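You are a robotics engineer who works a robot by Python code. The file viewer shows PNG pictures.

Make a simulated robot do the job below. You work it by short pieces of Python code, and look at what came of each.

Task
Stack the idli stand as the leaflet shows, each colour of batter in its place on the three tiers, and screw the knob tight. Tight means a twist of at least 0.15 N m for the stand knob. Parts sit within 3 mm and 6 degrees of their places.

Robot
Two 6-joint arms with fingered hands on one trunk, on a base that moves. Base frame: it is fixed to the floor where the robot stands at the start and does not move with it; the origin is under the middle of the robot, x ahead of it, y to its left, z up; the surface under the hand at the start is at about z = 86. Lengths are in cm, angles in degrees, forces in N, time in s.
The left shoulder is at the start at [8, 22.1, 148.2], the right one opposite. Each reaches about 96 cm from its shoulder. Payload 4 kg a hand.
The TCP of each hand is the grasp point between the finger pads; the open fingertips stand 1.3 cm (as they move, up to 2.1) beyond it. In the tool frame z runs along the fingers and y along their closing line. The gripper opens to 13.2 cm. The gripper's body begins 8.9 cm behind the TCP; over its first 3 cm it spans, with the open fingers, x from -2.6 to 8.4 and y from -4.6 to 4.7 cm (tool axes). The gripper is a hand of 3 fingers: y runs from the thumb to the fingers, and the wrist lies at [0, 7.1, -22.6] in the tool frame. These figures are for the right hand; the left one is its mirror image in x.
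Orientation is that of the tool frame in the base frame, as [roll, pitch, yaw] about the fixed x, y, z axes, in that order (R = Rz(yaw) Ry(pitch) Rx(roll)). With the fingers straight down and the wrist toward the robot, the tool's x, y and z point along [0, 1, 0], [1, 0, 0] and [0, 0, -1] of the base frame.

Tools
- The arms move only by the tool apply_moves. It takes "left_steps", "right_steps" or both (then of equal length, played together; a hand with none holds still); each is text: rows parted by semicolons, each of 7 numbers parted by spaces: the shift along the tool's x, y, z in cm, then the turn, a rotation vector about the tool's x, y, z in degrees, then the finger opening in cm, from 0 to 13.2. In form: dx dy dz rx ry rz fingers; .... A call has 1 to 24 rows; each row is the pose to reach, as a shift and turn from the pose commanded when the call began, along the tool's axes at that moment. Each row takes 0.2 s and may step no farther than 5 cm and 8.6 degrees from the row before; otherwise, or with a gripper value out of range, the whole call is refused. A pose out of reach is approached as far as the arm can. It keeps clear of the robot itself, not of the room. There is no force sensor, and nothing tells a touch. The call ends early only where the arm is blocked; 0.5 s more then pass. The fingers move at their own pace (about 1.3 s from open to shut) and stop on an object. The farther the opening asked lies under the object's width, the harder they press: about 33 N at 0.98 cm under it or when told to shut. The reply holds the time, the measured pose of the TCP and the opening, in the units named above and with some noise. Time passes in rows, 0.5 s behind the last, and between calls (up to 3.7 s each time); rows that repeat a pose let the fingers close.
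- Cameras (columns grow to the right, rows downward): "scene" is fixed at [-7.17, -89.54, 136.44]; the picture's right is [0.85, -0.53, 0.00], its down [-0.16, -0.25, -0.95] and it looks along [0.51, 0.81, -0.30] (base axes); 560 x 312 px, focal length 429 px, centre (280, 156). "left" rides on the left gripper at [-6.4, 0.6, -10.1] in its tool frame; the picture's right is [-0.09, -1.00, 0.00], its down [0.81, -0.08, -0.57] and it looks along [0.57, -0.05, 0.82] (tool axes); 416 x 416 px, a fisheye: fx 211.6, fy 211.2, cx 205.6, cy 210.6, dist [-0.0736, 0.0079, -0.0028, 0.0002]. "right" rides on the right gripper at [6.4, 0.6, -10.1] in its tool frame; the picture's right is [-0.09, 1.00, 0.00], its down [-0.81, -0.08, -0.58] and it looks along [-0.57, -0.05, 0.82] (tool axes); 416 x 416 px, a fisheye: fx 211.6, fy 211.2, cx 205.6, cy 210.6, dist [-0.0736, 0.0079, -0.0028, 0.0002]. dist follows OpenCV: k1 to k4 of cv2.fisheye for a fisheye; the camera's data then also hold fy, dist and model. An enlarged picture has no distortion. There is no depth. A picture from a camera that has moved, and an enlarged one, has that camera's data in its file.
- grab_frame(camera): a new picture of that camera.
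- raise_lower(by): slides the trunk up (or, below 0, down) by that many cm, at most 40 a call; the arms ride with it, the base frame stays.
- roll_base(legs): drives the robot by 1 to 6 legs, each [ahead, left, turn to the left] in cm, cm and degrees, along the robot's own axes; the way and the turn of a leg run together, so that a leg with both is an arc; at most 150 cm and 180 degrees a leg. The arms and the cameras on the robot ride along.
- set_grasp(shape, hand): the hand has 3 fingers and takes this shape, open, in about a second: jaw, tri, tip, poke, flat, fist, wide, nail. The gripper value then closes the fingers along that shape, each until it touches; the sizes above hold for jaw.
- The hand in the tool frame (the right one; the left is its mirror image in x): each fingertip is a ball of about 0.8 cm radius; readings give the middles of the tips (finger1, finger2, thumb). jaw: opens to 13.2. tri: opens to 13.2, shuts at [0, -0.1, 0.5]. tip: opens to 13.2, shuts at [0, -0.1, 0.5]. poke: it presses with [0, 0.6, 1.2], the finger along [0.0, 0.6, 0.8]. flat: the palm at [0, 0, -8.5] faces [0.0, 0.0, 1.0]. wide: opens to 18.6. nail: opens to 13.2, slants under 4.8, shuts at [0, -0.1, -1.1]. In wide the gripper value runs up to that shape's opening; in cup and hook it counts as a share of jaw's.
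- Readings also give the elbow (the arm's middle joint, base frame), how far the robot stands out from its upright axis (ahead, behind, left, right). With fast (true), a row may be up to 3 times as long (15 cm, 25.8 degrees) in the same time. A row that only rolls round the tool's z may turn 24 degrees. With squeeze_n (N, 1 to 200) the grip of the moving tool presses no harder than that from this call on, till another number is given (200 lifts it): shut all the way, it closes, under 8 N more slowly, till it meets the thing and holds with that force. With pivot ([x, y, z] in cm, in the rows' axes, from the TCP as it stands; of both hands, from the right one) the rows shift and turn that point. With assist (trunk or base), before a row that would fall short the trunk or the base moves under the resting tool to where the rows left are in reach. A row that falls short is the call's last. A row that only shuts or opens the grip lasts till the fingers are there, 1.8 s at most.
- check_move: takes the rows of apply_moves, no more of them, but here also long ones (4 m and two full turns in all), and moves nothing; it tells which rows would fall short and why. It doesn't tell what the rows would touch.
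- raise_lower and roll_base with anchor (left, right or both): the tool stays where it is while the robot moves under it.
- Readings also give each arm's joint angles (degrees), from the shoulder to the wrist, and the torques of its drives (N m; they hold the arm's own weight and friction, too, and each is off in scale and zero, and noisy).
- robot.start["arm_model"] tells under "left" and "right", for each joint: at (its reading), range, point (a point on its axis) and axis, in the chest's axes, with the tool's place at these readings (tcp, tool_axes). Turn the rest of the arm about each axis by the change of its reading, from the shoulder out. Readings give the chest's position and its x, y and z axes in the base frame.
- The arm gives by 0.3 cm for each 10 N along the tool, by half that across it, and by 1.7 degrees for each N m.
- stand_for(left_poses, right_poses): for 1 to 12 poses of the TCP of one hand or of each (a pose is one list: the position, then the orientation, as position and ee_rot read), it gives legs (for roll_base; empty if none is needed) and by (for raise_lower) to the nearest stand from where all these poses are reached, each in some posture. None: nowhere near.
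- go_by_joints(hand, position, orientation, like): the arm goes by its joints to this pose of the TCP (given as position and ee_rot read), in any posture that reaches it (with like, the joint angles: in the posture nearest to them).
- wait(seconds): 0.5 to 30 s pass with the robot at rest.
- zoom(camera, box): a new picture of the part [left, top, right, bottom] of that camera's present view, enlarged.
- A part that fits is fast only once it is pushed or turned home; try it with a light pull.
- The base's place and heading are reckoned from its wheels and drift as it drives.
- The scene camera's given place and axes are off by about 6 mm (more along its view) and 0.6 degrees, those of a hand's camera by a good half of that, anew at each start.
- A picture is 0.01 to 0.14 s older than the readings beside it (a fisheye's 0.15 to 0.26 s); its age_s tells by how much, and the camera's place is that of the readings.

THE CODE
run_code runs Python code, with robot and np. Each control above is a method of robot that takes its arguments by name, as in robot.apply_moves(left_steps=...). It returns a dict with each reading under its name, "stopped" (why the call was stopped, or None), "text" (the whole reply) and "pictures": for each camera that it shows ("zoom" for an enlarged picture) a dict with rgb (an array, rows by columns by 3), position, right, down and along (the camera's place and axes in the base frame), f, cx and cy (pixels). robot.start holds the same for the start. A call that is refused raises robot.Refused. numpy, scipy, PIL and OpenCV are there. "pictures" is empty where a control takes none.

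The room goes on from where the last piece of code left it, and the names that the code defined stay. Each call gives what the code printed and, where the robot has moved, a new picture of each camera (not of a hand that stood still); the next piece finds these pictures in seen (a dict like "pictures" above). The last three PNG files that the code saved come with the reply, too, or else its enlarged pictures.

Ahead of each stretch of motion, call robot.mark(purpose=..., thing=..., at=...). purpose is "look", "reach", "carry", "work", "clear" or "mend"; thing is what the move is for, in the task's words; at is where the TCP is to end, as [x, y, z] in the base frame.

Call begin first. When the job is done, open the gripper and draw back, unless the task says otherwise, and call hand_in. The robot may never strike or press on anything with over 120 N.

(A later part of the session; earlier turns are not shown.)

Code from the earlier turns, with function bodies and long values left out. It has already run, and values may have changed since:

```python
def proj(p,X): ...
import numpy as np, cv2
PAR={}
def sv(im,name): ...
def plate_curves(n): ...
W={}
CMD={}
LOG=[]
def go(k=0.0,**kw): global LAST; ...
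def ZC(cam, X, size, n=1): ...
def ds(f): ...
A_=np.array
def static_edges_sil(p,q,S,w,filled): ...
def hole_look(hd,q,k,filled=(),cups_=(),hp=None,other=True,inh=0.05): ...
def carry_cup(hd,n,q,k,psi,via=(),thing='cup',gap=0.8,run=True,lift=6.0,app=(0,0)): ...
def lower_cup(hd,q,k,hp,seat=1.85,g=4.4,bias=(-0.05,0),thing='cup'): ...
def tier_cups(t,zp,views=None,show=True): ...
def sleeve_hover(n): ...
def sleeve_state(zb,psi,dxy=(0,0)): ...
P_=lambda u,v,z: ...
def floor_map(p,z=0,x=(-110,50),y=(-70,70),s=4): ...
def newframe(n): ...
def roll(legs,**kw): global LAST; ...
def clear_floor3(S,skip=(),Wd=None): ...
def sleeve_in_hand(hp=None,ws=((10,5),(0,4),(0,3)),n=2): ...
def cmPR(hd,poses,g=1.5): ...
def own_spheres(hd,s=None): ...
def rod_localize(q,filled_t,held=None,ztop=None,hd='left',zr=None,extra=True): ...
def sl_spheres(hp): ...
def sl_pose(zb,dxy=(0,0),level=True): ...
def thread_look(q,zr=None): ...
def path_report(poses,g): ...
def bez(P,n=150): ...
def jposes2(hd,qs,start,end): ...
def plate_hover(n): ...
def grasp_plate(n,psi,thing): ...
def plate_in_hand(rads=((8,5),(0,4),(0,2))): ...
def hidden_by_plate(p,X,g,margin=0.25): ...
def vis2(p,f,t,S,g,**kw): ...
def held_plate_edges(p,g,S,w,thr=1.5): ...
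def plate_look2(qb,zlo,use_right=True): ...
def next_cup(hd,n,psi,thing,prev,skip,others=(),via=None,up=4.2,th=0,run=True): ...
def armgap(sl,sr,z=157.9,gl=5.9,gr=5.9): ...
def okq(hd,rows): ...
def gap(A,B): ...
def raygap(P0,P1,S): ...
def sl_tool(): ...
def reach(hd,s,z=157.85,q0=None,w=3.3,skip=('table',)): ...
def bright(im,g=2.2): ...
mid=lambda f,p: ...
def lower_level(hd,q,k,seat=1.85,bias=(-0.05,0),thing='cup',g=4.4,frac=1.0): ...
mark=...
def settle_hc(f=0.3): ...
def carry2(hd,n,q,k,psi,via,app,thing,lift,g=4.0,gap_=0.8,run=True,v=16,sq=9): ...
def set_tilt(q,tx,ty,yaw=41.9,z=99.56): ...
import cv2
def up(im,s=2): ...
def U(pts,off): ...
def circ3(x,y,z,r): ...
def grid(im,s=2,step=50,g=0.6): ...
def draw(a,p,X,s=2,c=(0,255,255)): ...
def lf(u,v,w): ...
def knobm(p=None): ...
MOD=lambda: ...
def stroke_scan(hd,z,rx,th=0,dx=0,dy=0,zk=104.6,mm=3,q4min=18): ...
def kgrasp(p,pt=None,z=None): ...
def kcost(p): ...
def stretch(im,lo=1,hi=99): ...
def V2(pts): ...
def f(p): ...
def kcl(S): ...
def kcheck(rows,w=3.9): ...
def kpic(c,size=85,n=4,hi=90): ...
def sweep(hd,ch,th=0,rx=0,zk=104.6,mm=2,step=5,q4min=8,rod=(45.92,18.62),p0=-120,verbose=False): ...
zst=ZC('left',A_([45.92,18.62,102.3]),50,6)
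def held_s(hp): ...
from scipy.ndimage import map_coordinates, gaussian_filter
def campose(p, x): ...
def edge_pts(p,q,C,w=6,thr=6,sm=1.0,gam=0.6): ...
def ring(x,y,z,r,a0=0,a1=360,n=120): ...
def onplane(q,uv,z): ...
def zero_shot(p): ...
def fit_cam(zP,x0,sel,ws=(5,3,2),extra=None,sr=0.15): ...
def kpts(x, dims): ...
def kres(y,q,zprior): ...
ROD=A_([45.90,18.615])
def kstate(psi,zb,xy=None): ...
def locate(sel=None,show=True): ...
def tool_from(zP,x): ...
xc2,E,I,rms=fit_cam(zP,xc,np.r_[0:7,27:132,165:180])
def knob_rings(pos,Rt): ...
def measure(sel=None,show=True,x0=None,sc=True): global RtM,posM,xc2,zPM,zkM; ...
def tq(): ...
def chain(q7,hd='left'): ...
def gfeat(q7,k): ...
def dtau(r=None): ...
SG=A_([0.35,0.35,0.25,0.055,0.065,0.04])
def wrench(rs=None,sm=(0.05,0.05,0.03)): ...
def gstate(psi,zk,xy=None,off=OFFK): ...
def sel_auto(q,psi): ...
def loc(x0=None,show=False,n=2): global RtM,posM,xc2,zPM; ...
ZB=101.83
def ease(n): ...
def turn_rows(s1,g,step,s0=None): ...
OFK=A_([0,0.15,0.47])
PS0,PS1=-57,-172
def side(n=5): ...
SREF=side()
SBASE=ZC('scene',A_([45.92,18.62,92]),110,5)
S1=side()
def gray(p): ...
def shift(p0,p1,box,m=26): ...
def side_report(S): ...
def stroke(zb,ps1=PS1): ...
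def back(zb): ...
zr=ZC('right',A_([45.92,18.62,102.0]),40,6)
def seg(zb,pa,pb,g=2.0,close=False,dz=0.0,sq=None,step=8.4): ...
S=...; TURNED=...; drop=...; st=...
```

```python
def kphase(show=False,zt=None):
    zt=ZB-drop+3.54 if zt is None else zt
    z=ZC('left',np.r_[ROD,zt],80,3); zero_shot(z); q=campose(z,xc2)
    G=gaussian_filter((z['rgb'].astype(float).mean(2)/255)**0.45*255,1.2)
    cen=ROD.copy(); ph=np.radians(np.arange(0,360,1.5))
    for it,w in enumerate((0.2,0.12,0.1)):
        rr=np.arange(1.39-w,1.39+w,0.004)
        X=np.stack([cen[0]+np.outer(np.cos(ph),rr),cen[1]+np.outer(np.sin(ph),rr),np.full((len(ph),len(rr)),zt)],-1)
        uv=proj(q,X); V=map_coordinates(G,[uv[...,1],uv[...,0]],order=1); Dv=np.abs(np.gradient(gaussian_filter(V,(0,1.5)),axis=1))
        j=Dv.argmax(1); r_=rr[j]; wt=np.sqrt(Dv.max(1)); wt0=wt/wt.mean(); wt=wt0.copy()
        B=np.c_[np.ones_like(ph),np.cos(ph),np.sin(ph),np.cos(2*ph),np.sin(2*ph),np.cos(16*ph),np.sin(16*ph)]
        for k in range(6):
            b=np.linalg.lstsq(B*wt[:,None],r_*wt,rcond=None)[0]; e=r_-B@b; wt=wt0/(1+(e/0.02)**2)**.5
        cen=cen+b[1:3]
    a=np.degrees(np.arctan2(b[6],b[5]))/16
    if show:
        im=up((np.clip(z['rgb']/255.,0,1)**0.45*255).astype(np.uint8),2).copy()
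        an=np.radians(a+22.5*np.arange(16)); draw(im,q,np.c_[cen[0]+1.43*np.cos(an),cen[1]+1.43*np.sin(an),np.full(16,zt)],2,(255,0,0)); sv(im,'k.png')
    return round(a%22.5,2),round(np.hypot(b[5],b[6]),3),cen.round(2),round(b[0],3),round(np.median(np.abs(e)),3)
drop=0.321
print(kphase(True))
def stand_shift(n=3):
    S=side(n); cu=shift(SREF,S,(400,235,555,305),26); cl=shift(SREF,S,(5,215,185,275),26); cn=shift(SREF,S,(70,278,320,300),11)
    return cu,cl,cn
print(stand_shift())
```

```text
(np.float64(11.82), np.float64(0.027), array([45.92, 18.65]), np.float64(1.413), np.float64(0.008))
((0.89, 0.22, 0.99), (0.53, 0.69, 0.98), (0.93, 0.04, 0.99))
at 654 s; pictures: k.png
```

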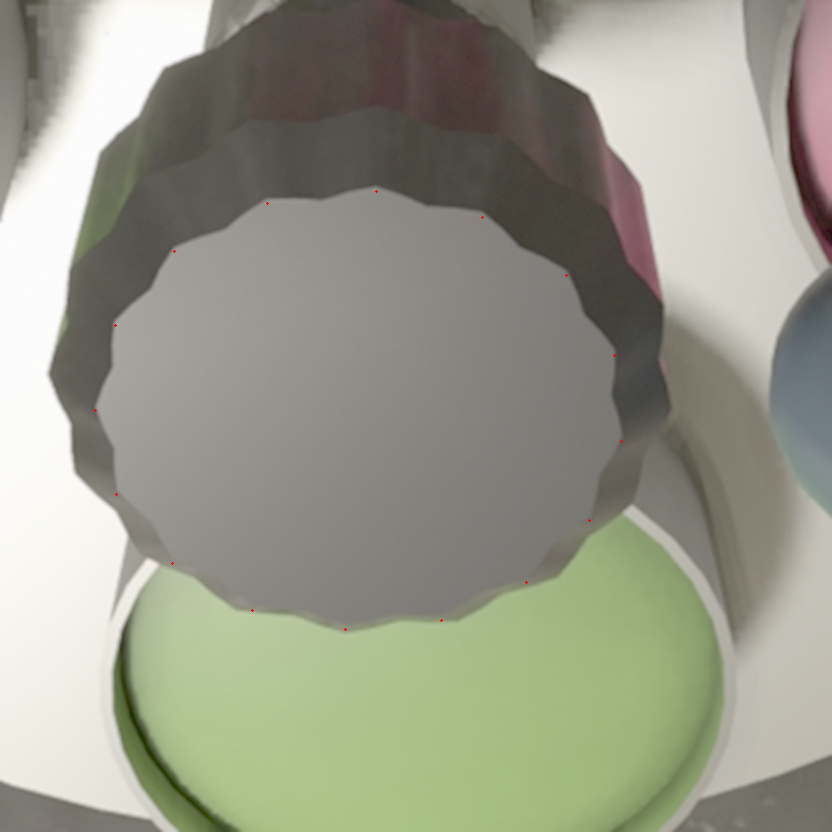

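```python
def status(ph0,dpsi):
    st,rms=loc(); ph=kphase(True); slip=((ph[0]-ph0-dpsi)+11.25)%22.5-11.25
    ss=stand_shift(); print('   phase',ph,'slip %.1f'%slip,'stand',ss); return ph[0],slip,ss
ph=kphase()[0]
for pa,pb in ((PS0,-115),(-115,PS1)):
    w=seg(ZB-drop,pa,pb,close=(pa==PS0)); TURNED+=pa-pb
    ph,slip,ss=status(ph,pb-pa)
    if abs(slip)>3 or abs(ss[2][0]-0.9)>3: print('SEATED?'); break
sv(up(side()['rgb'],2),'s.png')
```

```text
t 657.4 left at [  46.52   18.27  104.55 -115.7     0.2     0.  ] off [ 0.56 -0.5   0.04 -0.7   0.2   0.  ] grip 2.76 tips [[-1.2, 2.12, 0.5], [1.17, 2.2, 0.46], [-0.02, -2.3, 0.4]] q [-9.8, 28.9, 0.0, 67.9, -38.5, -85.8, -105.4] tq [-0.6, 17.73, 0.4, 8.39, -0.03, 0.11, -0.04] chest [-19.85, 0.76, 157.95] stopped None
   wrench (array([ 0.53,  1.37,  0.03,  0.01, -0.02,  0.03]), array([-0.51, -0.44,  0.19,  0.38, -0.01, -0.07]))
fit [-0.12  0.18 -0.04  0.14  0.18  0.  ] 0.16 95 true [  45.86   18.76  104.52 -114.97   -0.07   -0.06] true-CMD [-0.1  -0.01  0.01  0.03 -0.07 -0.06]
   phase (np.float64(0.1), np.float64(0.027), array([45.86, 18.63]), np.float64(1.409), np.float64(0.008)) slip 1.3 stand ((0.22, 0.29, 0.95), (1.92, 23.23, 0.62), (0.11, 0.14, 0.96))
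t 659.9 left at [  46.78   18.16  104.52 -172.7    -0.2    -0.  ] off [ 0.69 -0.54  0.17 -0.7  -0.2  -0.  ] grip 2.76 tips [[-1.2, 2.12, 0.5], [1.17, 2.2, 0.46], [-0.02, -2.3, 0.4]] q [-4.7, 21.2, 0.0, 79.7, -9.9, -62.0, -165.0] tq [-0.18, 13.85, 0.68, 7.59, 0.27, 0.17, 0.0] chest [-19.79, 0.63, 157.98] stopped None
   wrench (array([ 0.61,  0.7 ,  3.37, -0.01,  0.01,  0.03]), array([-0.08, -2.72, -1.2 ,  0.3 , -0.31, -0.03]))
fit [-0.12  0.11 -0.1   0.07  0.    0.  ] 0.24 97 true [  46.03   18.69  104.45 -171.92   -0.1    -0.16] true-CMD [-0.06 -0.    0.1   0.08 -0.1  -0.16]
   phase (np.float64(10.39), np.float64(0.023), array([45.92, 18.63]), np.float64(1.415), np.float64(0.015)) slip -0.2 stand ((0.27, 0.31, 0.95), (0.72, 1.2, 0.82), (0.3, 0.07, 0.84))
at 660 s; pictures: scene, left, k.png, s.png
```

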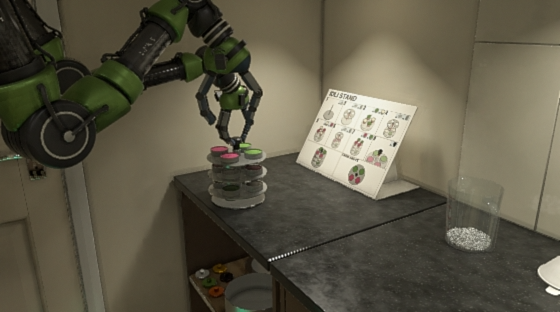

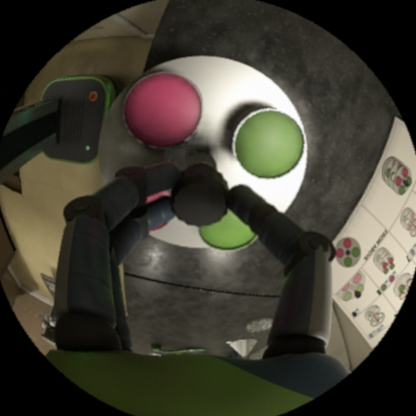

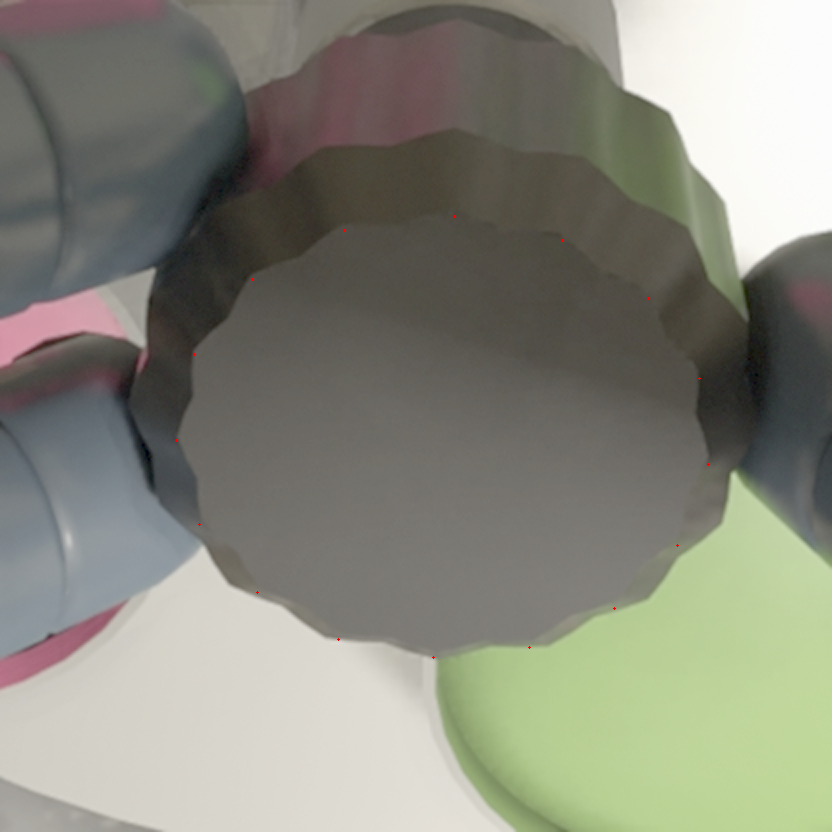

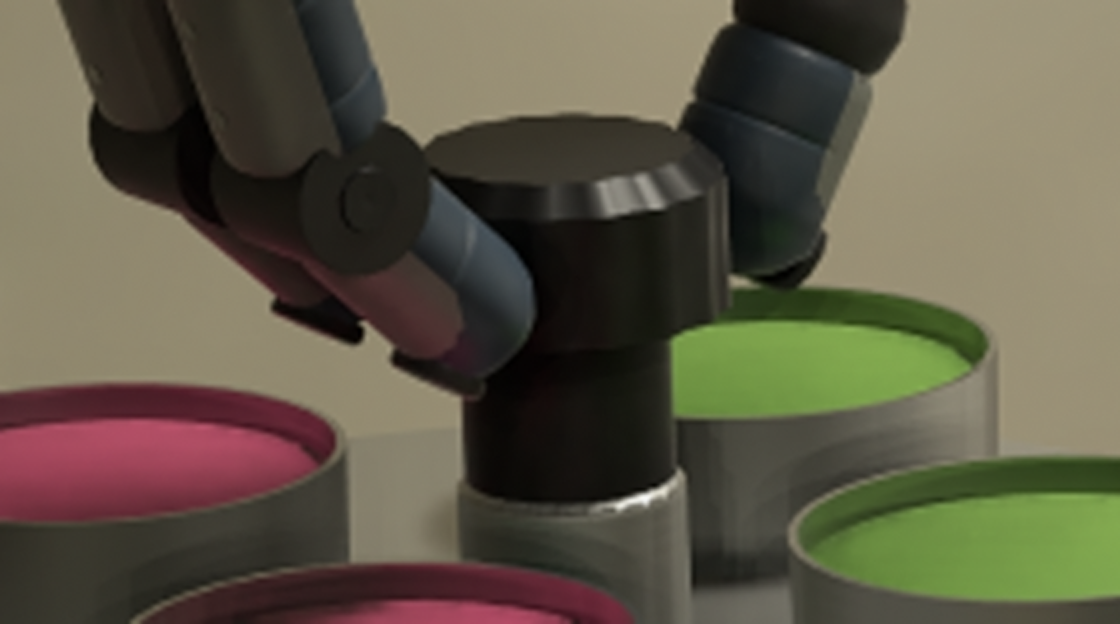

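```python
drop+=0.032
S,d,st,rms=back(ZB-drop); CMD['left'][:3]+=0.5*(st[:3]-CMD['left'][:3])
print(kphase(), stand_shift())
ph=kphase()[0]
PSS=[PS0,-86,-115,-144,PS1]
for pa,pb in zip(PSS[:-1],PSS[1:]):
    w=seg(ZB-drop,pa,pb,close=(pa==PS0)); TURNED+=pa-pb
    ph,slip,ss=status(ph,pb-pa)
    if abs(slip)>3 or abs(ss[2][0]-0.5)>3 or abs(ss[0][0]-0.5)>2.5: print('SEATED?'); break
sv(up(side()['rgb'],2),'s.png'); print(TURNED)
```

```text
t 663.7 left at [ 46.47  18.05 104.63 -57.9    0.3    0.2 ] off [ 0.65 -0.69  0.13 -0.9   0.3   0.2 ] grip 4.56 tips [[-1.2, 3.1, 0.54], [1.15, 3.02, 0.6], [0.03, -3.24, 0.37]] q [-8.4, 43.5, 0.0, 42.7, -31.3, -111.9, -53.1] tq [0.21, 21.61, 0.65, 7.24, -0.2, -0.38, 0.06] chest [-19.69, 0.68, 158.06] stopped None
knob (1.33, 16.3, 0.99) drop 0.360 hub (0.49, 0.8, 0.96) cupFR (0.72, 0.26, 0.99) cupFL (0.5, 0.3, 0.99)
fit [-0.08  0.43 -0.04 -0.14  0.05 -0.  ] 0.2 77 true [ 45.79  18.76 104.48 -57.15   0.22  -0.11] true-CMD [-0.03  0.02 -0.02 -0.15  0.22 -0.11]
(np.float64(12.25), np.float64(0.027), array([45.9 , 18.67]), np.float64(1.412), np.float64(0.008)) ((1.04, 0.24, 0.99), (0.61, 0.45, 0.98), (0.96, 0.06, 0.99))
t 665.9 left at [ 46.53  18.13 104.6  -86.9   -0.1    0.2 ] off [ 0.64 -0.65  0.11 -0.9  -0.1   0.2 ] grip 3.01 tips [[-1.24, 2.18, 0.51], [1.19, 2.16, 0.51], [-0.08, -2.36, 0.49]] q [-9.9, 36.2, 0.0, 55.4, -39.6, -100.5, -79.9] tq [-0.21, 20.58, 0.56, 7.96, -0.14, -0.03, -0.03] chest [-19.71, 0.69, 158.07] stopped None
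   wrench (array([-0.15,  1.13, -0.73,  0.03, -0.03,  0.02]), array([-0.12,  0.89,  0.18,  0.26,  0.07, -0.06]))
fit [-0.01  0.21 -0.05  0.04 -0.14 -0.  ] 0.17 98 true [ 45.9   18.78 104.42 -86.06   0.01   0.25] true-CMD [ 0.02 -0.01 -0.07 -0.06  0.01  0.25]
   phase (np.float64(6.07), np.float64(0.027), array([45.88, 18.63]), np.float64(1.407), np.float64(0.007)) slip 0.3 stand ((0.56, 0.22, 0.97), (0.91, -6.35, 0.42), (1.5, -0.07, 0.96))
t 667.5 left at [  46.65   18.28  104.37 -115.8    -0.1     0.2 ] off [ 0.69 -0.49 -0.11 -0.8  -0.1   0.2 ] grip 3.01 tips [[-1.24, 2.18, 0.51], [1.19, 2.16, 0.51], [-0.08, -2.36, 0.49]] q [-9.9, 29.1, 0.0, 67.3, -38.9, -85.6, -105.2] tq [-0.25, 17.54, 0.63, 8.43, -0.14, 0.13, -0.05] chest [-19.72, 0.7, 158.07] stopped None
   wrench (array([ 0.36,  0.84,  0.29,  0.01, -0.02,  0.03]), array([-0.16, -0.69,  0.24,  0.27,  0.01, -0.08]))
fit [-0.17  0.15 -0.04  0.06 -0.2  -0.  ] 0.16 95 true [  45.95   18.72  104.41 -114.98    0.1     0.37] true-CMD [-0.01 -0.05 -0.06  0.02  0.1   0.37]
   phase (np.float64(0.27), np.float64(0.027), array([45.87, 18.61]), np.float64(1.41), np.float64(0.008)) slip 0.7 stand ((0.63, 0.34, 0.95), (2.15, 22.48, 0.61), (0.14, 0.12, 0.96))
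t 668.9 left at [  46.71   18.11  104.58 -144.7    -0.2    -0.  ] off [ 0.67 -0.63  0.18 -0.7  -0.2  -0.  ] grip 3.01 tips [[-1.24, 2.18, 0.51], [1.19, 2.08, 0.44], [-0.08, -2.36, 0.49]] q [-8.0, 23.9, 0.0, 75.6, -28.6, -71.0, -133.0] tq [-0.21, 16.17, 0.5, 8.7, 0.01, 0.31, -0.01] chest [-19.73, 0.71, 158.07] stopped None
   wrench (array([ 0.44,  0.84,  0.4 ,  0.  , -0.  ,  0.03]), array([-0.11, -0.9 ,  0.18,  0.29, -0.02, -0.04]))
fit [-0.1   0.1   0.   -0.03 -0.04 -0.  ] 0.2 77 true [  46.02   18.63  104.44 -144.12   -0.1    -0.09] true-CMD [-0.03 -0.12  0.04 -0.12 -0.1  -0.09]
   phase (np.float64(17.23), np.float64(0.027), array([45.91, 18.58]), np.float64(1.41), np.float64(0.007)) slip 1.0 stand ((-0.14, 1.16, 0.94), (1.28, 0.68, 0.67), (-0.76, -0.08, 0.91))
t 670.4 left at [  46.73   18.06  104.53 -172.5    -0.1    -0.1 ] off [ 0.64 -0.64  0.21 -0.5  -0.1  -0.1 ] grip 3.0 tips [[-1.24, 2.2, 0.37], [1.19, 2.08, 0.44], [-0.08, -2.36, 0.49]] q [-4.7, 21.2, 0.0, 79.6, -9.8, -61.8, -164.9] tq [0.79, 14.68, 0.52, 7.86, -0.07, 0.32, -0.12] chest [-19.91, 0.63, 158.01] stopped None
   wrench (array([-0.04, -0.7 ,  2.73, -0.  ,  0.  ,  0.03]), array([ 0.89, -1.89, -0.93, -0.04, -0.16, -0.15]))
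fit [-0.03  0.16 -0.02  0.03  0.22  0.  ] 0.2 96 true [  46.04   18.61  104.37 -171.86   -0.04   -0.22] true-CMD [-0.05 -0.09  0.05  0.14 -0.04 -0.22]
   phase (np.float64(12.27), np.float64(0.022), array([45.92, 18.6 ]), np.float64(1.419), np.float64(0.017)) slip 0.5 stand ((-1.22, 2.09, 0.95), (3.09, 0.5, 0.81), (-2.46, -0.08, 0.83))
1446
at 670 s; pictures: scene, k.png, s.png
```

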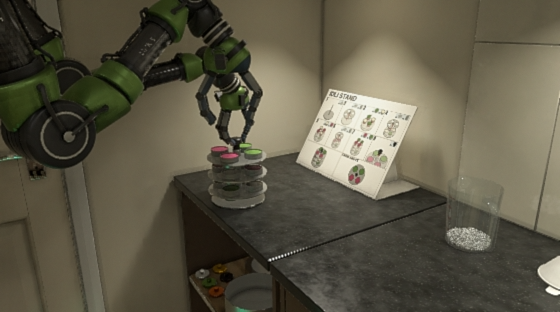

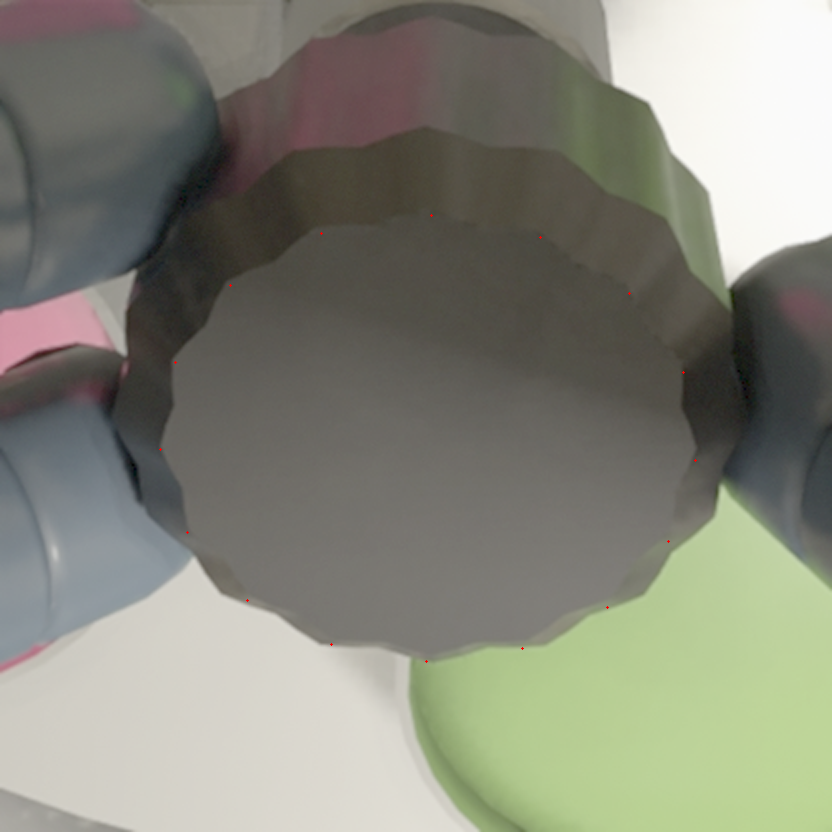

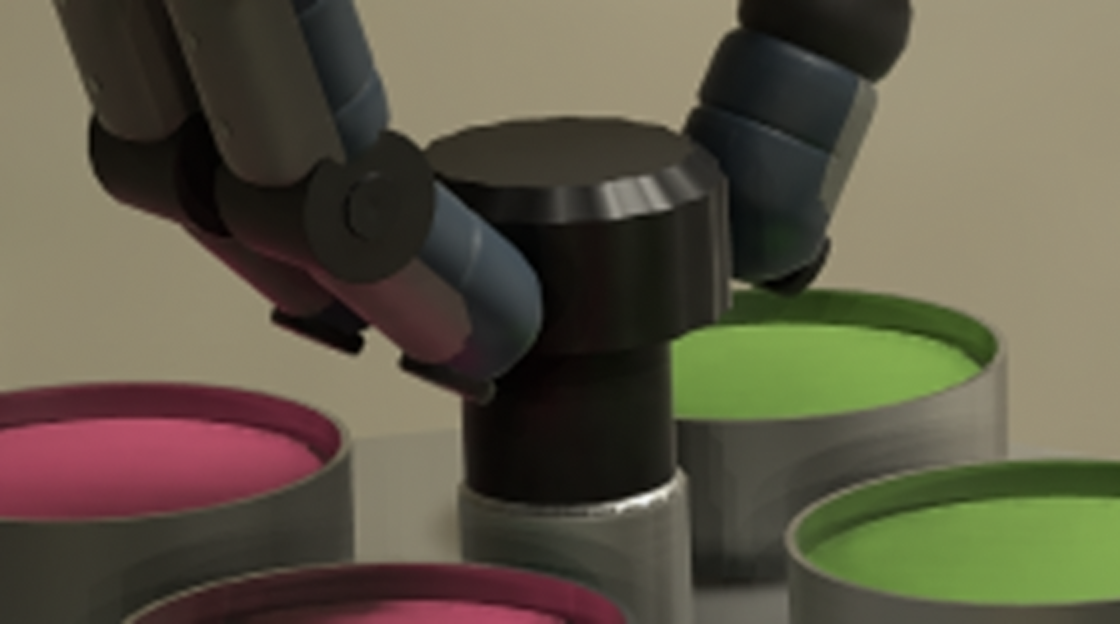

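```python
def samples(n=4):
    rs=[]
    for i in range(n):
        rs.append(robot.wait(seconds=0.5))
    return rs
def wr2(rs,bias=0,sm=(0.06,0.06,1.0)):
    d=np.mean([dtau(r) for r in rs],0)-bias; q=A_(rs[-1]['left_joint angles']); ch,tcp=chain(q)
    J=A_([np.r_[np.cross(a,(tcp-[0,0,0.5]-p)/100),a] for p,a,_ in ch])
    sg=np.sqrt(SG**2/len(rs)+A_([0.25,0.5,0.3,0.03,0.04,0.015])**2)
    Aq=np.r_[-J/sg[:,None],np.c_[np.zeros((3,3)),np.diag(1/A_(sm))]]
    x=np.linalg.lstsq(Aq,np.r_[d/sg,0,0,0],rcond=None)[0]; cov=np.linalg.inv(Aq.T@Aq)
    return x.round(3),'sdMz %.3f'%np.sqrt(cov[5,5]),d.round(2)
rsA=samples(4); LAST=rsA[-1]; print(wr2(rsA))
ends=[r for r in LOG if r['t']>575 and abs(r['left_joint angles'][6]+165)<1.5]
for r in ends: print(r['t'],wr2([r])[0])
SB1=ZC('scene',A_([45.92,18.62,92]),110,5)
sv(np.vstack([up(SBASE['rgb'],2),up(SB1['rgb'],2)]),'b.png')
dd=np.clip(128+3*(gray(SB1)-gray(SBASE)),0,255).astype(np.uint8); sv(up(np.dstack([dd]*3),2),'d.png')
```

```text
(array([ 0.03, -1.64,  2.54, -0.01, -0.  ,  0.05]), 'sdMz 0.040', array([ 0.79, -1.46, -1.15, -0.35, -0.22, -0.2 ]))
579.3 [0.32 0.25 3.28 0.02 0.   0.13]
588.0 [-0.4   1.14  2.78  0.02  0.    0.09]
596.8 [-1.37  1.21  3.39  0.01 -0.01  0.11]
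606.0 [-0.19 -1.6   1.13 -0.   -0.01  0.08]
615.3 [-0.19  0.64  3.37  0.02  0.01  0.11]
624.2 [-0.78  1.04 -0.27  0.01 -0.    0.08]
632.8 [-0.35  0.12  1.04  0.02  0.01  0.1 ]
641.7 [0.63 0.58 2.48 0.02 0.01 0.07]
650.4 [-0.89  1.45  2.99  0.02 -0.01  0.12]
659.9 [0.58 0.69 3.34 0.02 0.01 0.12]
670.4 [-0.06 -0.71  2.73  0.03  0.    0.13]
at 672 s; pictures: scene, b.png, d.png
```

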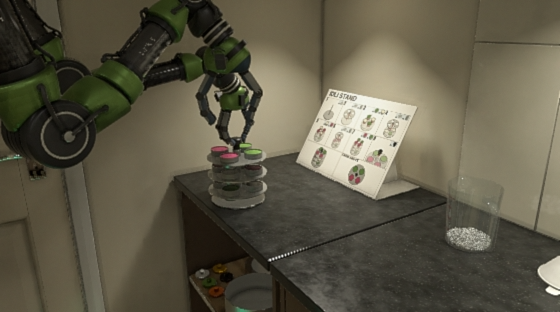

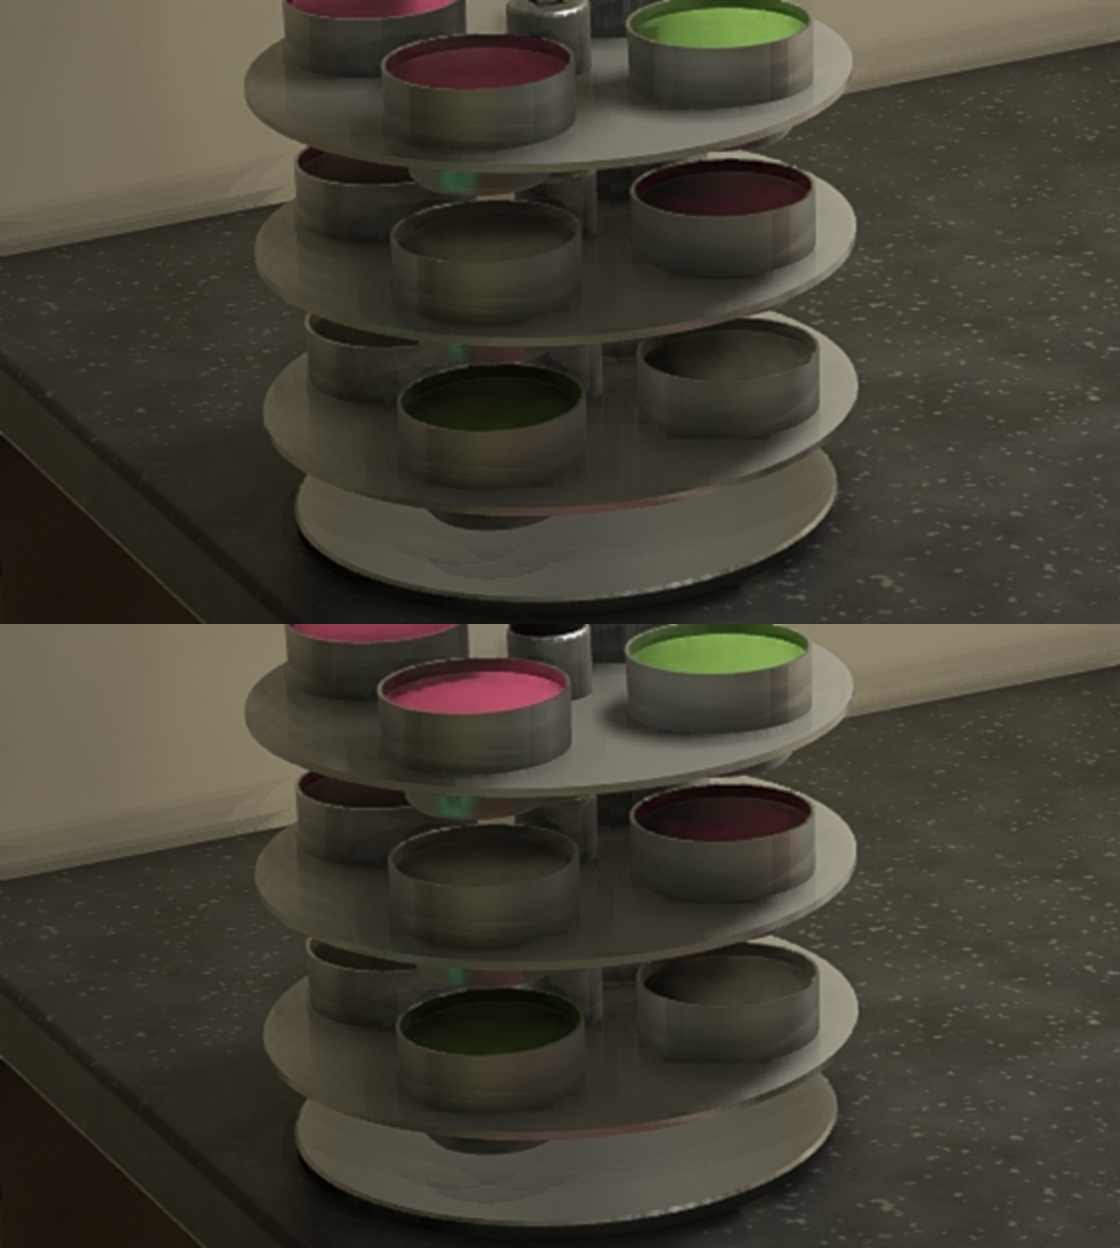

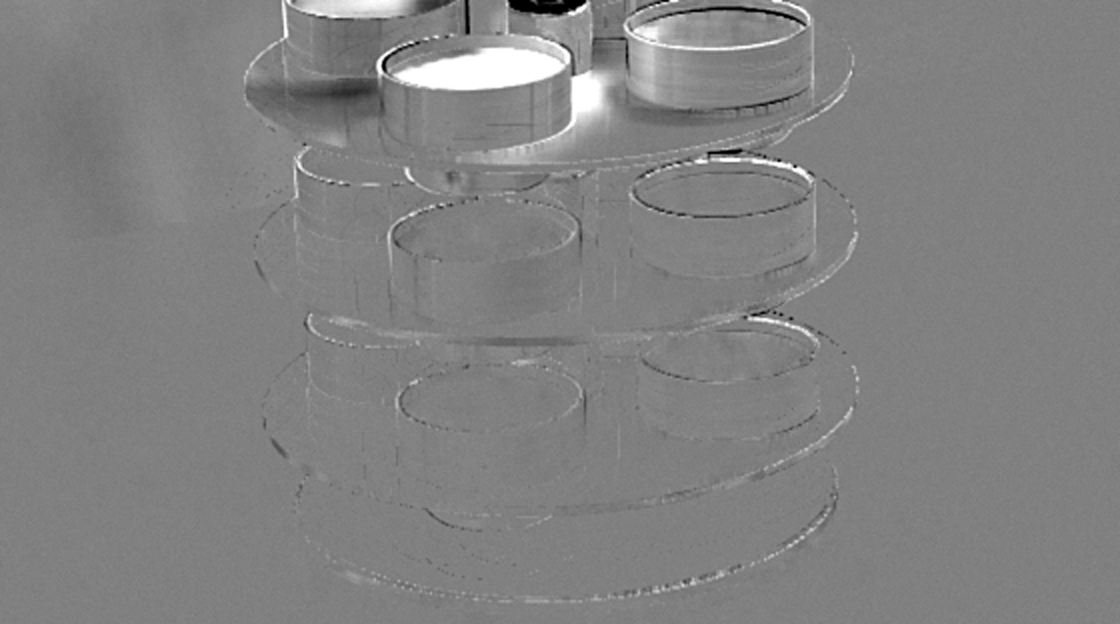

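```python
def edge_x(p,x,y0,y1,w=5):
    G=gaussian_filter(gray(p)[y0:y1].mean(0),0.8); d=np.abs(np.gradient(G)); xs=np.arange(int(x-w),int(x+w)+1); j=xs[d[xs].argmax()]
    a,b,c_=d[j-1:j+2]; return j+0.5*(a-c_)/(a-2*b+c_)
BOX={3:(186,44,294,62),2:(190,124,296,148),1:(194,206,298,230)}
EDG={3:((118,35,130,55),(420,22,432,42)),2:((122,118,134,138),(422,104,434,124)),1:((127,197,139,217),(423,183,435,203))}
def hp_(p):
    q=dict(p); G=gray(p); H=G-gaussian_filter(G,3); q['rgb']=np.dstack([np.clip(128+4*H,0,255)]*3).astype(np.uint8); return q
HB=hp_(SBASE)
def tiers(S=None,show=False):
    S=ZC('scene',A_([45.92,18.62,92]),110,5) if S is None else S; H=hp_(S); out=[]
    for t in (1,2,3):
        c_=shift(HB,H,BOX[t],14); e=[shift(HB,H,b,5) for b in EDG[t]]; tr=(e[0][0]+e[1][0])/2
        out.append((t,round((c_[0]-tr)/1.52,2),round(tr/17.5,3),c_[2]))
    if show: sv(up(S['rgb'],2),'b.png')
    return out
print(tiers(SB1)); print(tiers())
print({k:round(v,2) for k,v in PAR.items() if k[:2] in('q1','q2','q3')})
print([(k,np.degrees(np.arctan2(W[k][0][1]-18.61,W[k][0][0]-45.91)).round(1)%90) for k in W if k[0] in '123'])
a=up(SB1['rgb'],2).copy()
for t in BOX:
    for b in (BOX[t],)+EDG[t]: cv2.rectangle(a,(b[0]*2,b[1]*2),(b[2]*2,b[3]*2),(255,0,0),1)
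sv(a,'b.png'); sv(up(zst['rgb'][120:280,120:280],6),'h.png')
```

```text
[(1, -0.42, 0.006, 0.96), (2, -0.76, 0.01, 0.92), (3, -1.47, 0.013, 0.39)]
[(1, -0.43, 0.006, 0.96), (2, -0.77, 0.01, 0.92), (3, -1.47, 0.013, 0.39)]
{'q1x': 45.9, 'q1y': 18.63, 'q1z': 89.57, 'q1u': 0.0, 'q1v': 0.0, 'q1w': 0.0, 'q2x': 45.94, 'q2y': 18.62, 'q2z': 94.56, 'q2u': 0.0, 'q2v': 0.0, 'q2w': 0.0, 'q3x': np.float64(45.91), 'q3y': np.float64(18.61), 'q3z': np.float64(99.55), 'q3u': np.float64(0.02), 'q3v': np.float64(0.29), 'q3w': np.float64(-0.15)}
[('1BL', np.float64(42.2)), ('1BR', np.float64(42.1)), ('1FR', np.float64(41.80000000000001)), ('1FL', np.float64(41.900000000000006)), ('2FL', np.float64(42.099999999999994)), ('2BR', np.float64(42.0)), ('2FR', np.float64(42.0)), ('2BL', np.float64(41.3)), ('3FL', np.float64(42.0)), ('3BR', np.float64(42.1)), ('3FR', np.float64(42.099999999999994)), ('3BL', np.float64(41.8))]
at 672 s; pictures: b.png, h.png
```

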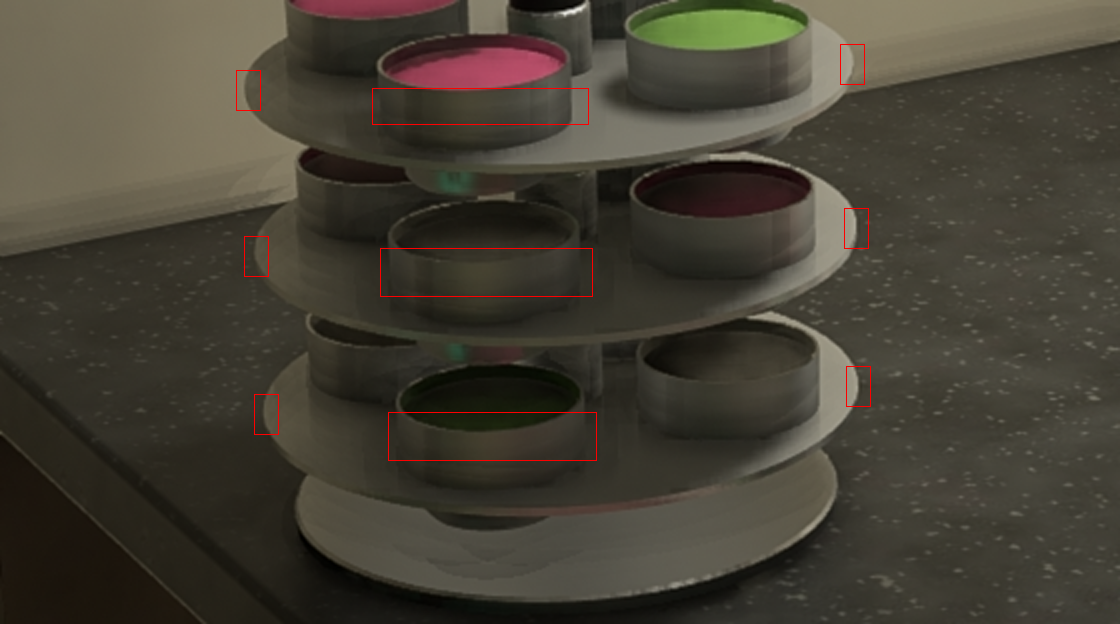

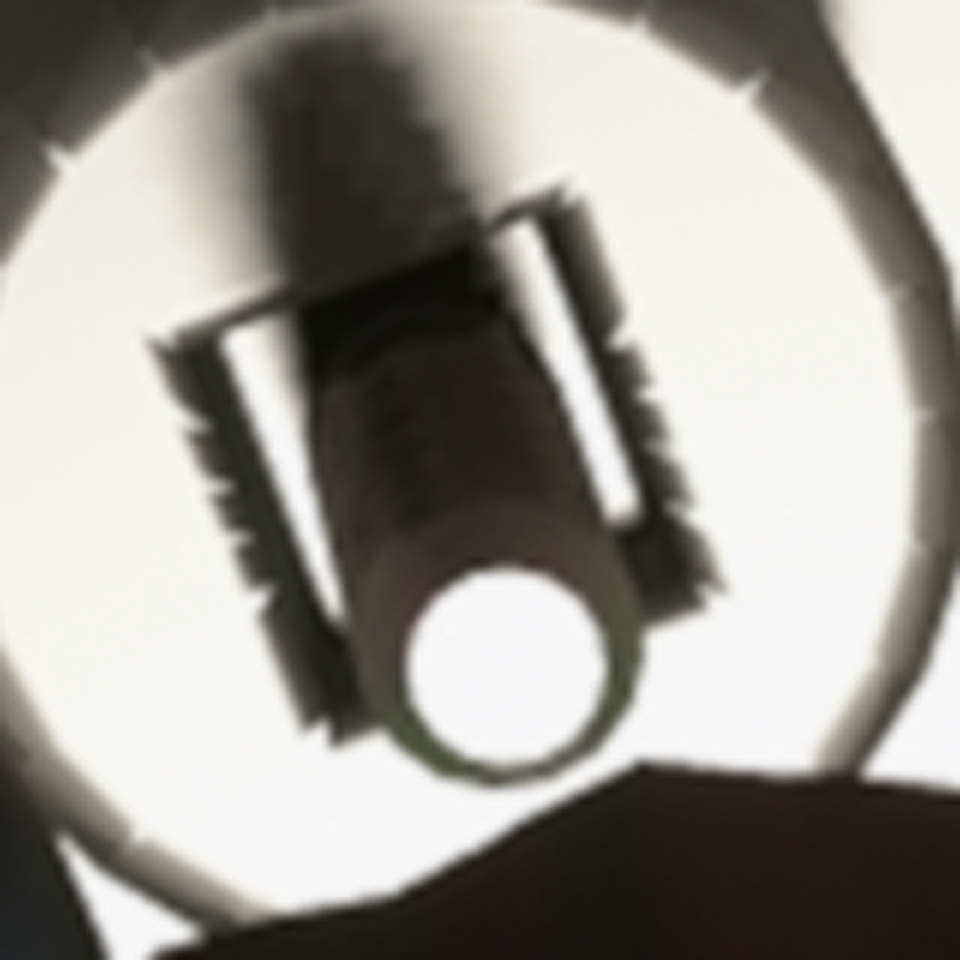

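```python
drop+=0.032
S,d,st,rms=back(ZB-drop); CMD['left'][:3]+=0.5*(st[:3]-CMD['left'][:3])
print(kphase(), tiers())
ph=kphase()[0]
w=seg(ZB-drop,PS0,-77,close=True,sq=12); TURNED+=20
print('   twist',wr2([LAST]))
st,rms=loc(); k=kphase(True); print('   phase',k,'slip',round(((k[0]-ph+20)+11.25)%22.5-11.25,1),tiers(show=True)); ph=k[0]
print(side_report(side()))
```

```text
t 676.3 left at [ 46.48  18.17 104.49 -57.8    0.1   -0.1 ] off [ 0.66 -0.57  0.03 -0.8   0.1  -0.1 ] grip 4.67 tips [[-1.17, 2.97, 0.42], [1.18, 3.1, 0.43], [0.0, -3.21, 0.42]] q [-8.3, 43.7, 0.0, 42.0, -31.1, -111.6, -53.0] tq [0.12, 21.2, 0.54, 7.44, -0.23, -0.37, 0.07] chest [-19.8, 0.72, 157.91] stopped None
knob (1.1, 17.59, 0.99) drop 0.388 hub (0.94, 1.17, 0.95) cupFR (-1.3, 2.52, 0.98) cupFL (3.55, -0.64, 0.99)
fit [-0.09  0.26 -0.06 -0.02 -0.14  0.  ] 0.16 77 true [ 45.9   18.8  104.43 -56.97   0.14  -0.08] true-CMD [ 0.09  0.06 -0.03  0.03  0.14 -0.08]
(np.float64(13.91), np.float64(0.028), array([45.92, 18.69]), np.float64(1.414), np.float64(0.007)) [(1, -0.51, 0.006, 0.97), (2, -0.79, 0.008, 0.9), (3, -1.43, 0.011, 0.88)]
t 678.5 left at [ 46.5   18.14 104.46 -77.7    0.1    0.1 ] off [ 0.63 -0.64  0.   -0.7   0.1   0.1 ] grip 2.88 tips [[-1.23, 1.97, 0.52], [1.15, 2.14, 0.5], [0.07, -2.24, 0.22]] q [-9.6, 38.1, 0.0, 52.2, -37.9, -104.6, -71.8] tq [-1.53, 20.44, 0.6, 8.64, -0.28, -0.48, -0.25] chest [-19.75, 0.6, 157.96] stopped None
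   wrench (array([ 1.66,  1.31, -3.05, -0.02, -0.02,  0.04]), array([-1.44,  0.4 ,  0.97,  0.09, -0.32, -0.28]))
   twist (array([ 1.7 ,  1.26, -3.25, -0.02,  0.01,  0.15]), 'sdMz 0.055', array([-1.44,  0.4 ,  0.97,  0.09, -0.32, -0.28]))
fit [-0.2   0.24 -0.02 -0.08  0.03  0.  ] 0.15 89 true [ 45.83  18.74 104.39 -77.01   0.27  -0.13] true-CMD [-0.04 -0.04 -0.07 -0.01  0.27 -0.13]
   phase (np.float64(17.16), np.float64(0.026), array([45.87, 18.64]), np.float64(1.413), np.float64(0.009)) slip 0.8 [(1, -0.66, 0.006, 0.98), (2, -1.19, 0.011, 0.87), (3, -2.28, 0.017, 0.88)]
knob (1.68, 18.34, 0.56) drop 0.405 hub (0.57, 1.5, 0.83) cupFR (-3.0, 3.6, 0.96) cupFL (4.95, -1.8, 0.91)
(0.4048565121412804, (1.68, 18.34, 0.56), (0.57, 1.5, 0.83), (-3.0, 3.6, 0.96), (4.95, -1.8, 0.91))
at 678 s; pictures: scene, left, k.png, b.png
```

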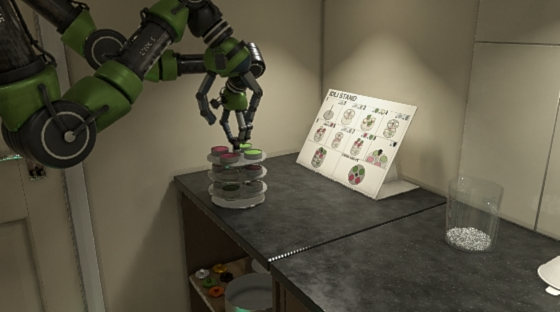

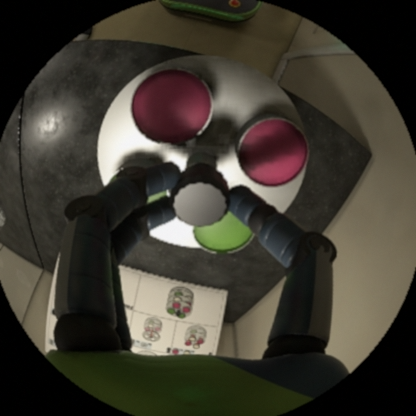

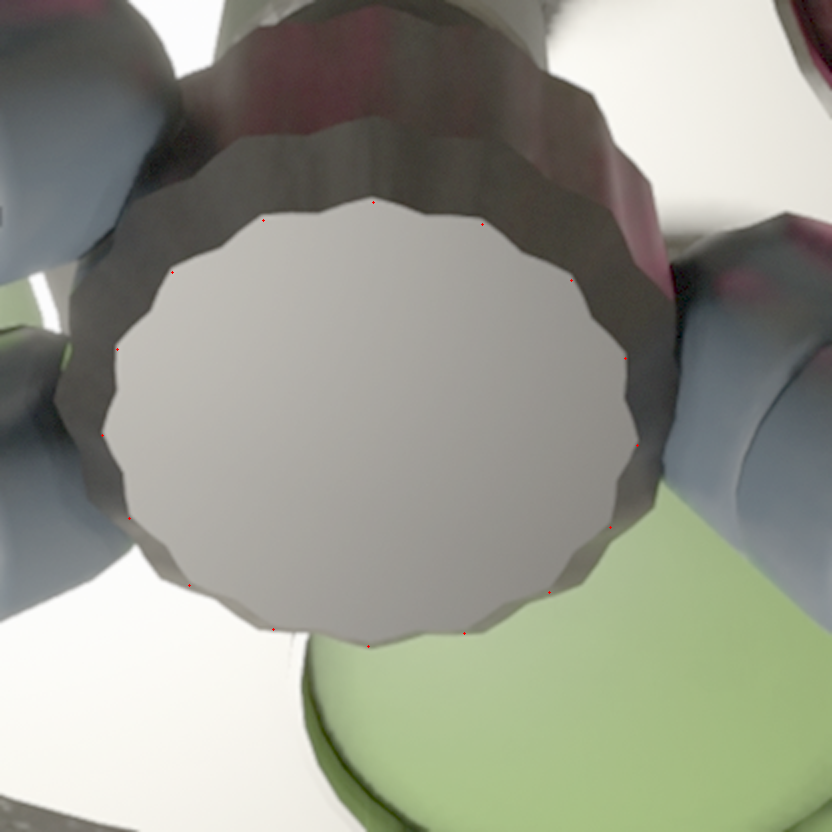

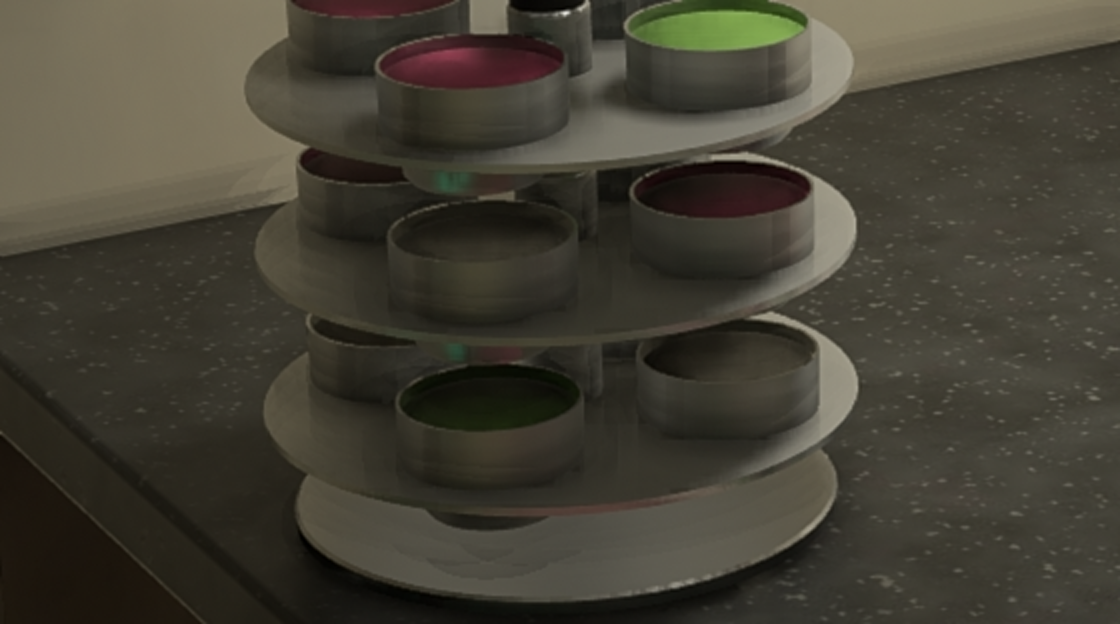

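```python
for r in LOG:
    if r['t']>554 and 'left_joint torques' in r:
        x,sd,d=wr2([r]); print(r['t'],'q7',r['left_joint angles'][6],'grip',r['left_grip_width'],x,d[3:])
print(ds(plate_curves)[:600]); print({k:round(v,3) for k,v in PAR.items() if k[0] in 'hrd' and not k.startswith('right')})
```

```text
555.1 q7 -107.9 grip 5.54 [ 0.33 -0.21  0.23 -0.01  0.01 -0.06] [-0.06 -0.11  0.01]
560.5 q7 -106.3 grip 5.54 [ 0.59  0.35 -0.78 -0.01  0.    0.02] [ 0.02 -0.09 -0.05]
563.6 q7 -53.7 grip 4.59 [ 0.19  0.07 -0.35  0.01 -0.01  0.01] [ 0.03 -0.05 -0.04]
567.5 q7 -105.7 grip 2.82 [ 0.07  1.33 -0.36  0.02  0.    0.09] [ 0.34  0.1  -0.02]
570.6 q7 -165.3 grip 2.79 [ 2.23  0.92 -4.26 -0.02  0.01 -0.04] [ 0.13 -0.18  0.08]
574.3 q7 -53.8 grip 4.59 [ 0.15  0.13 -0.44  0.03 -0.01 -0.06] [ 0.06 -0.08  0.01]
579.3 q7 -165.3 grip 2.74 [0.32 0.25 3.28 0.02 0.   0.13] [ 0.18 -0.26 -0.07]
583.0 q7 -53.7 grip 4.61 [ 0.16  0.3  -0.83  0.01 -0.   -0.1 ] [ 0.06 -0.11  0.04]
588.0 q7 -165.2 grip 2.83 [-0.4   1.14  2.78  0.02  0.    0.09] [ 0.37 -0.06  0.05]
591.8 q7 -53.2 grip 4.63 [ 0.39 -0.01 -0.47  0.03 -0.   -0.  ] [ 0.04 -0.1  -0.05]
596.8 q7 -165.3 grip 2.85 [-1.37  1.21  3.39  0.01 -0.01  0.11] [0.38 0.11 0.05]
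600.9 q7 -53.3 grip 4.67 [-0.23  0.3  -0.08 -0.   -0.   -0.02] [0.05 0.04 0.02]
606.0 q7 -165.0 grip 2.91 [-0.19 -1.6   1.13 -0.   -0.01  0.08] [-0.35 -0.07 -0.21]
610.4 q7 -53.1 grip 4.52 [-0.28  0.39 -0.24 -0.   -0.   -0.01] [0.06 0.05 0.01]
615.3 q7 -165.1 grip 2.74 [-0.19  0.64  3.37  0.02  0.01  0.11] [ 0.27 -0.14 -0.01]
619.1 q7 -53.1 grip 4.6 [ 0.15  0.23 -0.45  0.02 -0.01 -0.09] [ 0.07 -0.09  0.03]
624.2 q7 -165.1 grip 2.92 [-0.78  1.04 -0.27  0.01 -0.    0.08] [0.27 0.23 0.05]
627.9 q7 -53.3 grip 4.48 [ 0.2   0.15 -0.27  0.02 -0.01 -0.09] [ 0.07 -0.1   0.03]
632.8 q7 -165.2 grip 2.87 [-0.35  0.12  1.04  0.02  0.01  0.1 ] [ 0.11  0.05 -0.05]
636.6 q7 -53.1 grip 4.59 [ 0.2   0.15 -0.2   0.02 -0.01 -0.09] [ 0.08 -0.1   0.03]
641.7 q7 -165.3 grip 2.94 [0.63 0.58 2.48 0.02 0.01 0.07] [ 0.25 -0.27  0.  ]
645.5 q7 -53.1 grip 4.57 [ 0.09  0.15 -0.23  0.02 -0.01 -0.07] [ 0.07 -0.06  0.02]
650.4 q7 -164.9 grip 2.87 [-0.89  1.45  2.99  0.02 -0.01  0.12] [0.45 0.03 0.06]
654.3 q7 -53.2 grip 4.62 [ 0.29  0.2  -0.82  0.02 -0.   -0.01] [ 0.05 -0.1  -0.04]
657.4 q7 -105.4 grip 2.76 [ 0.54  1.32  0.1   0.02 -0.    0.1 ] [ 0.38 -0.01 -0.07]
659.9 q7 -165.0 grip 2.76 [0.58 0.69 3.34 0.02 0.01 0.12] [ 0.3  -0.31 -0.03]
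663.7 q7 -53.1 grip 4.56 [ 0.1   0.18 -0.42  0.02 -0.01 -0.08] [ 0.06 -0.08  0.03]
665.9 q7 -79.9 grip 3.01 [-0.09  1.08 -0.55  0.03 -0.01  0.06] [ 0.26  0.07 -0.06]
667.5 q7 -105.2 grip 3.01 [0.37 0.8  0.34 0.02 0.   0.11] [ 0.27  0.01 -0.08]
668.9 q7 -133.0 grip 3.01 [0.42 0.81 0.43 0.02 0.   0.11] [ 0.29 -0.02 -0.04]
670.4 q7 -164.9 grip 3.0 [-0.06 -0.71  2.73  0.03  0.    0.13] [-0.04 -0.16 -0.15]
676.3 q7 -53.0 grip 4.67 [ 0.07  0.08 -0.3   0.01 -0.   -0.07] [ 0.03 -0.06  0.04]
678.5 q7 -71.8 grip 2.88 [ 1.7   1.26 -3.25 -0.02  0.01  0.15] [ 0.09 -0.32 -0.28]
circle + NULL n 'x' + n 'y' + 'zp' 'Rp' () =cs range + NULL 4 () =k cs append + NULL|self circle + NULL k n <code object <lambda> at 0x7fcd78d9bcb0, file "code9", line 139> k n <code object <lambda> at 0x7fcd781ac5b0, file "code9", line 139> 'zp' 'rh' () () cs
{'rh': np.float64(2.212), 'dh': np.float64(5.284), 'rhub': 1.25, 'rc': 2.55, 'rcm': np.float64(2.576), 'rtip': np.float64(0.844), 'rs': np.float64(1.05), 'ri': np.float64(0.621), 'rd': np.float64(0.545), 'rthumb': np.float64(0.928), 'hsx': np.float64(0.226), 'hsy': np.float64(0.26), 'hsz': np.float64(-0.693), 'hsu': np.float64(4.498), 'hsv': np.float64(-0.508), 'hsw': 0.0, 'rst': np.float64(0.26), 'hpx': np.float64(0.052), 'hpy': np.float64(0.227), 'hpz': np.float64(1.58), 'hpu': np.float64(1.401), 'hpv': np.float64(-0.752), 'hpw': np.float64(-1.051), 'hcx': np.float64(0.053), 'hcy': np.float64(0.057), 'hcz': np.float64(-0.463), 'hcu': np.float64(-0.783), 'hcv': np.float64(-0.076), 'hcw': np.float64(-61.467), 'hstep': -1.72, 'hfoot': -3.25, 'rfoot': 2.03, 'rout': 2.62}
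at 678 s; pictures: none, as the robot has not moved
```

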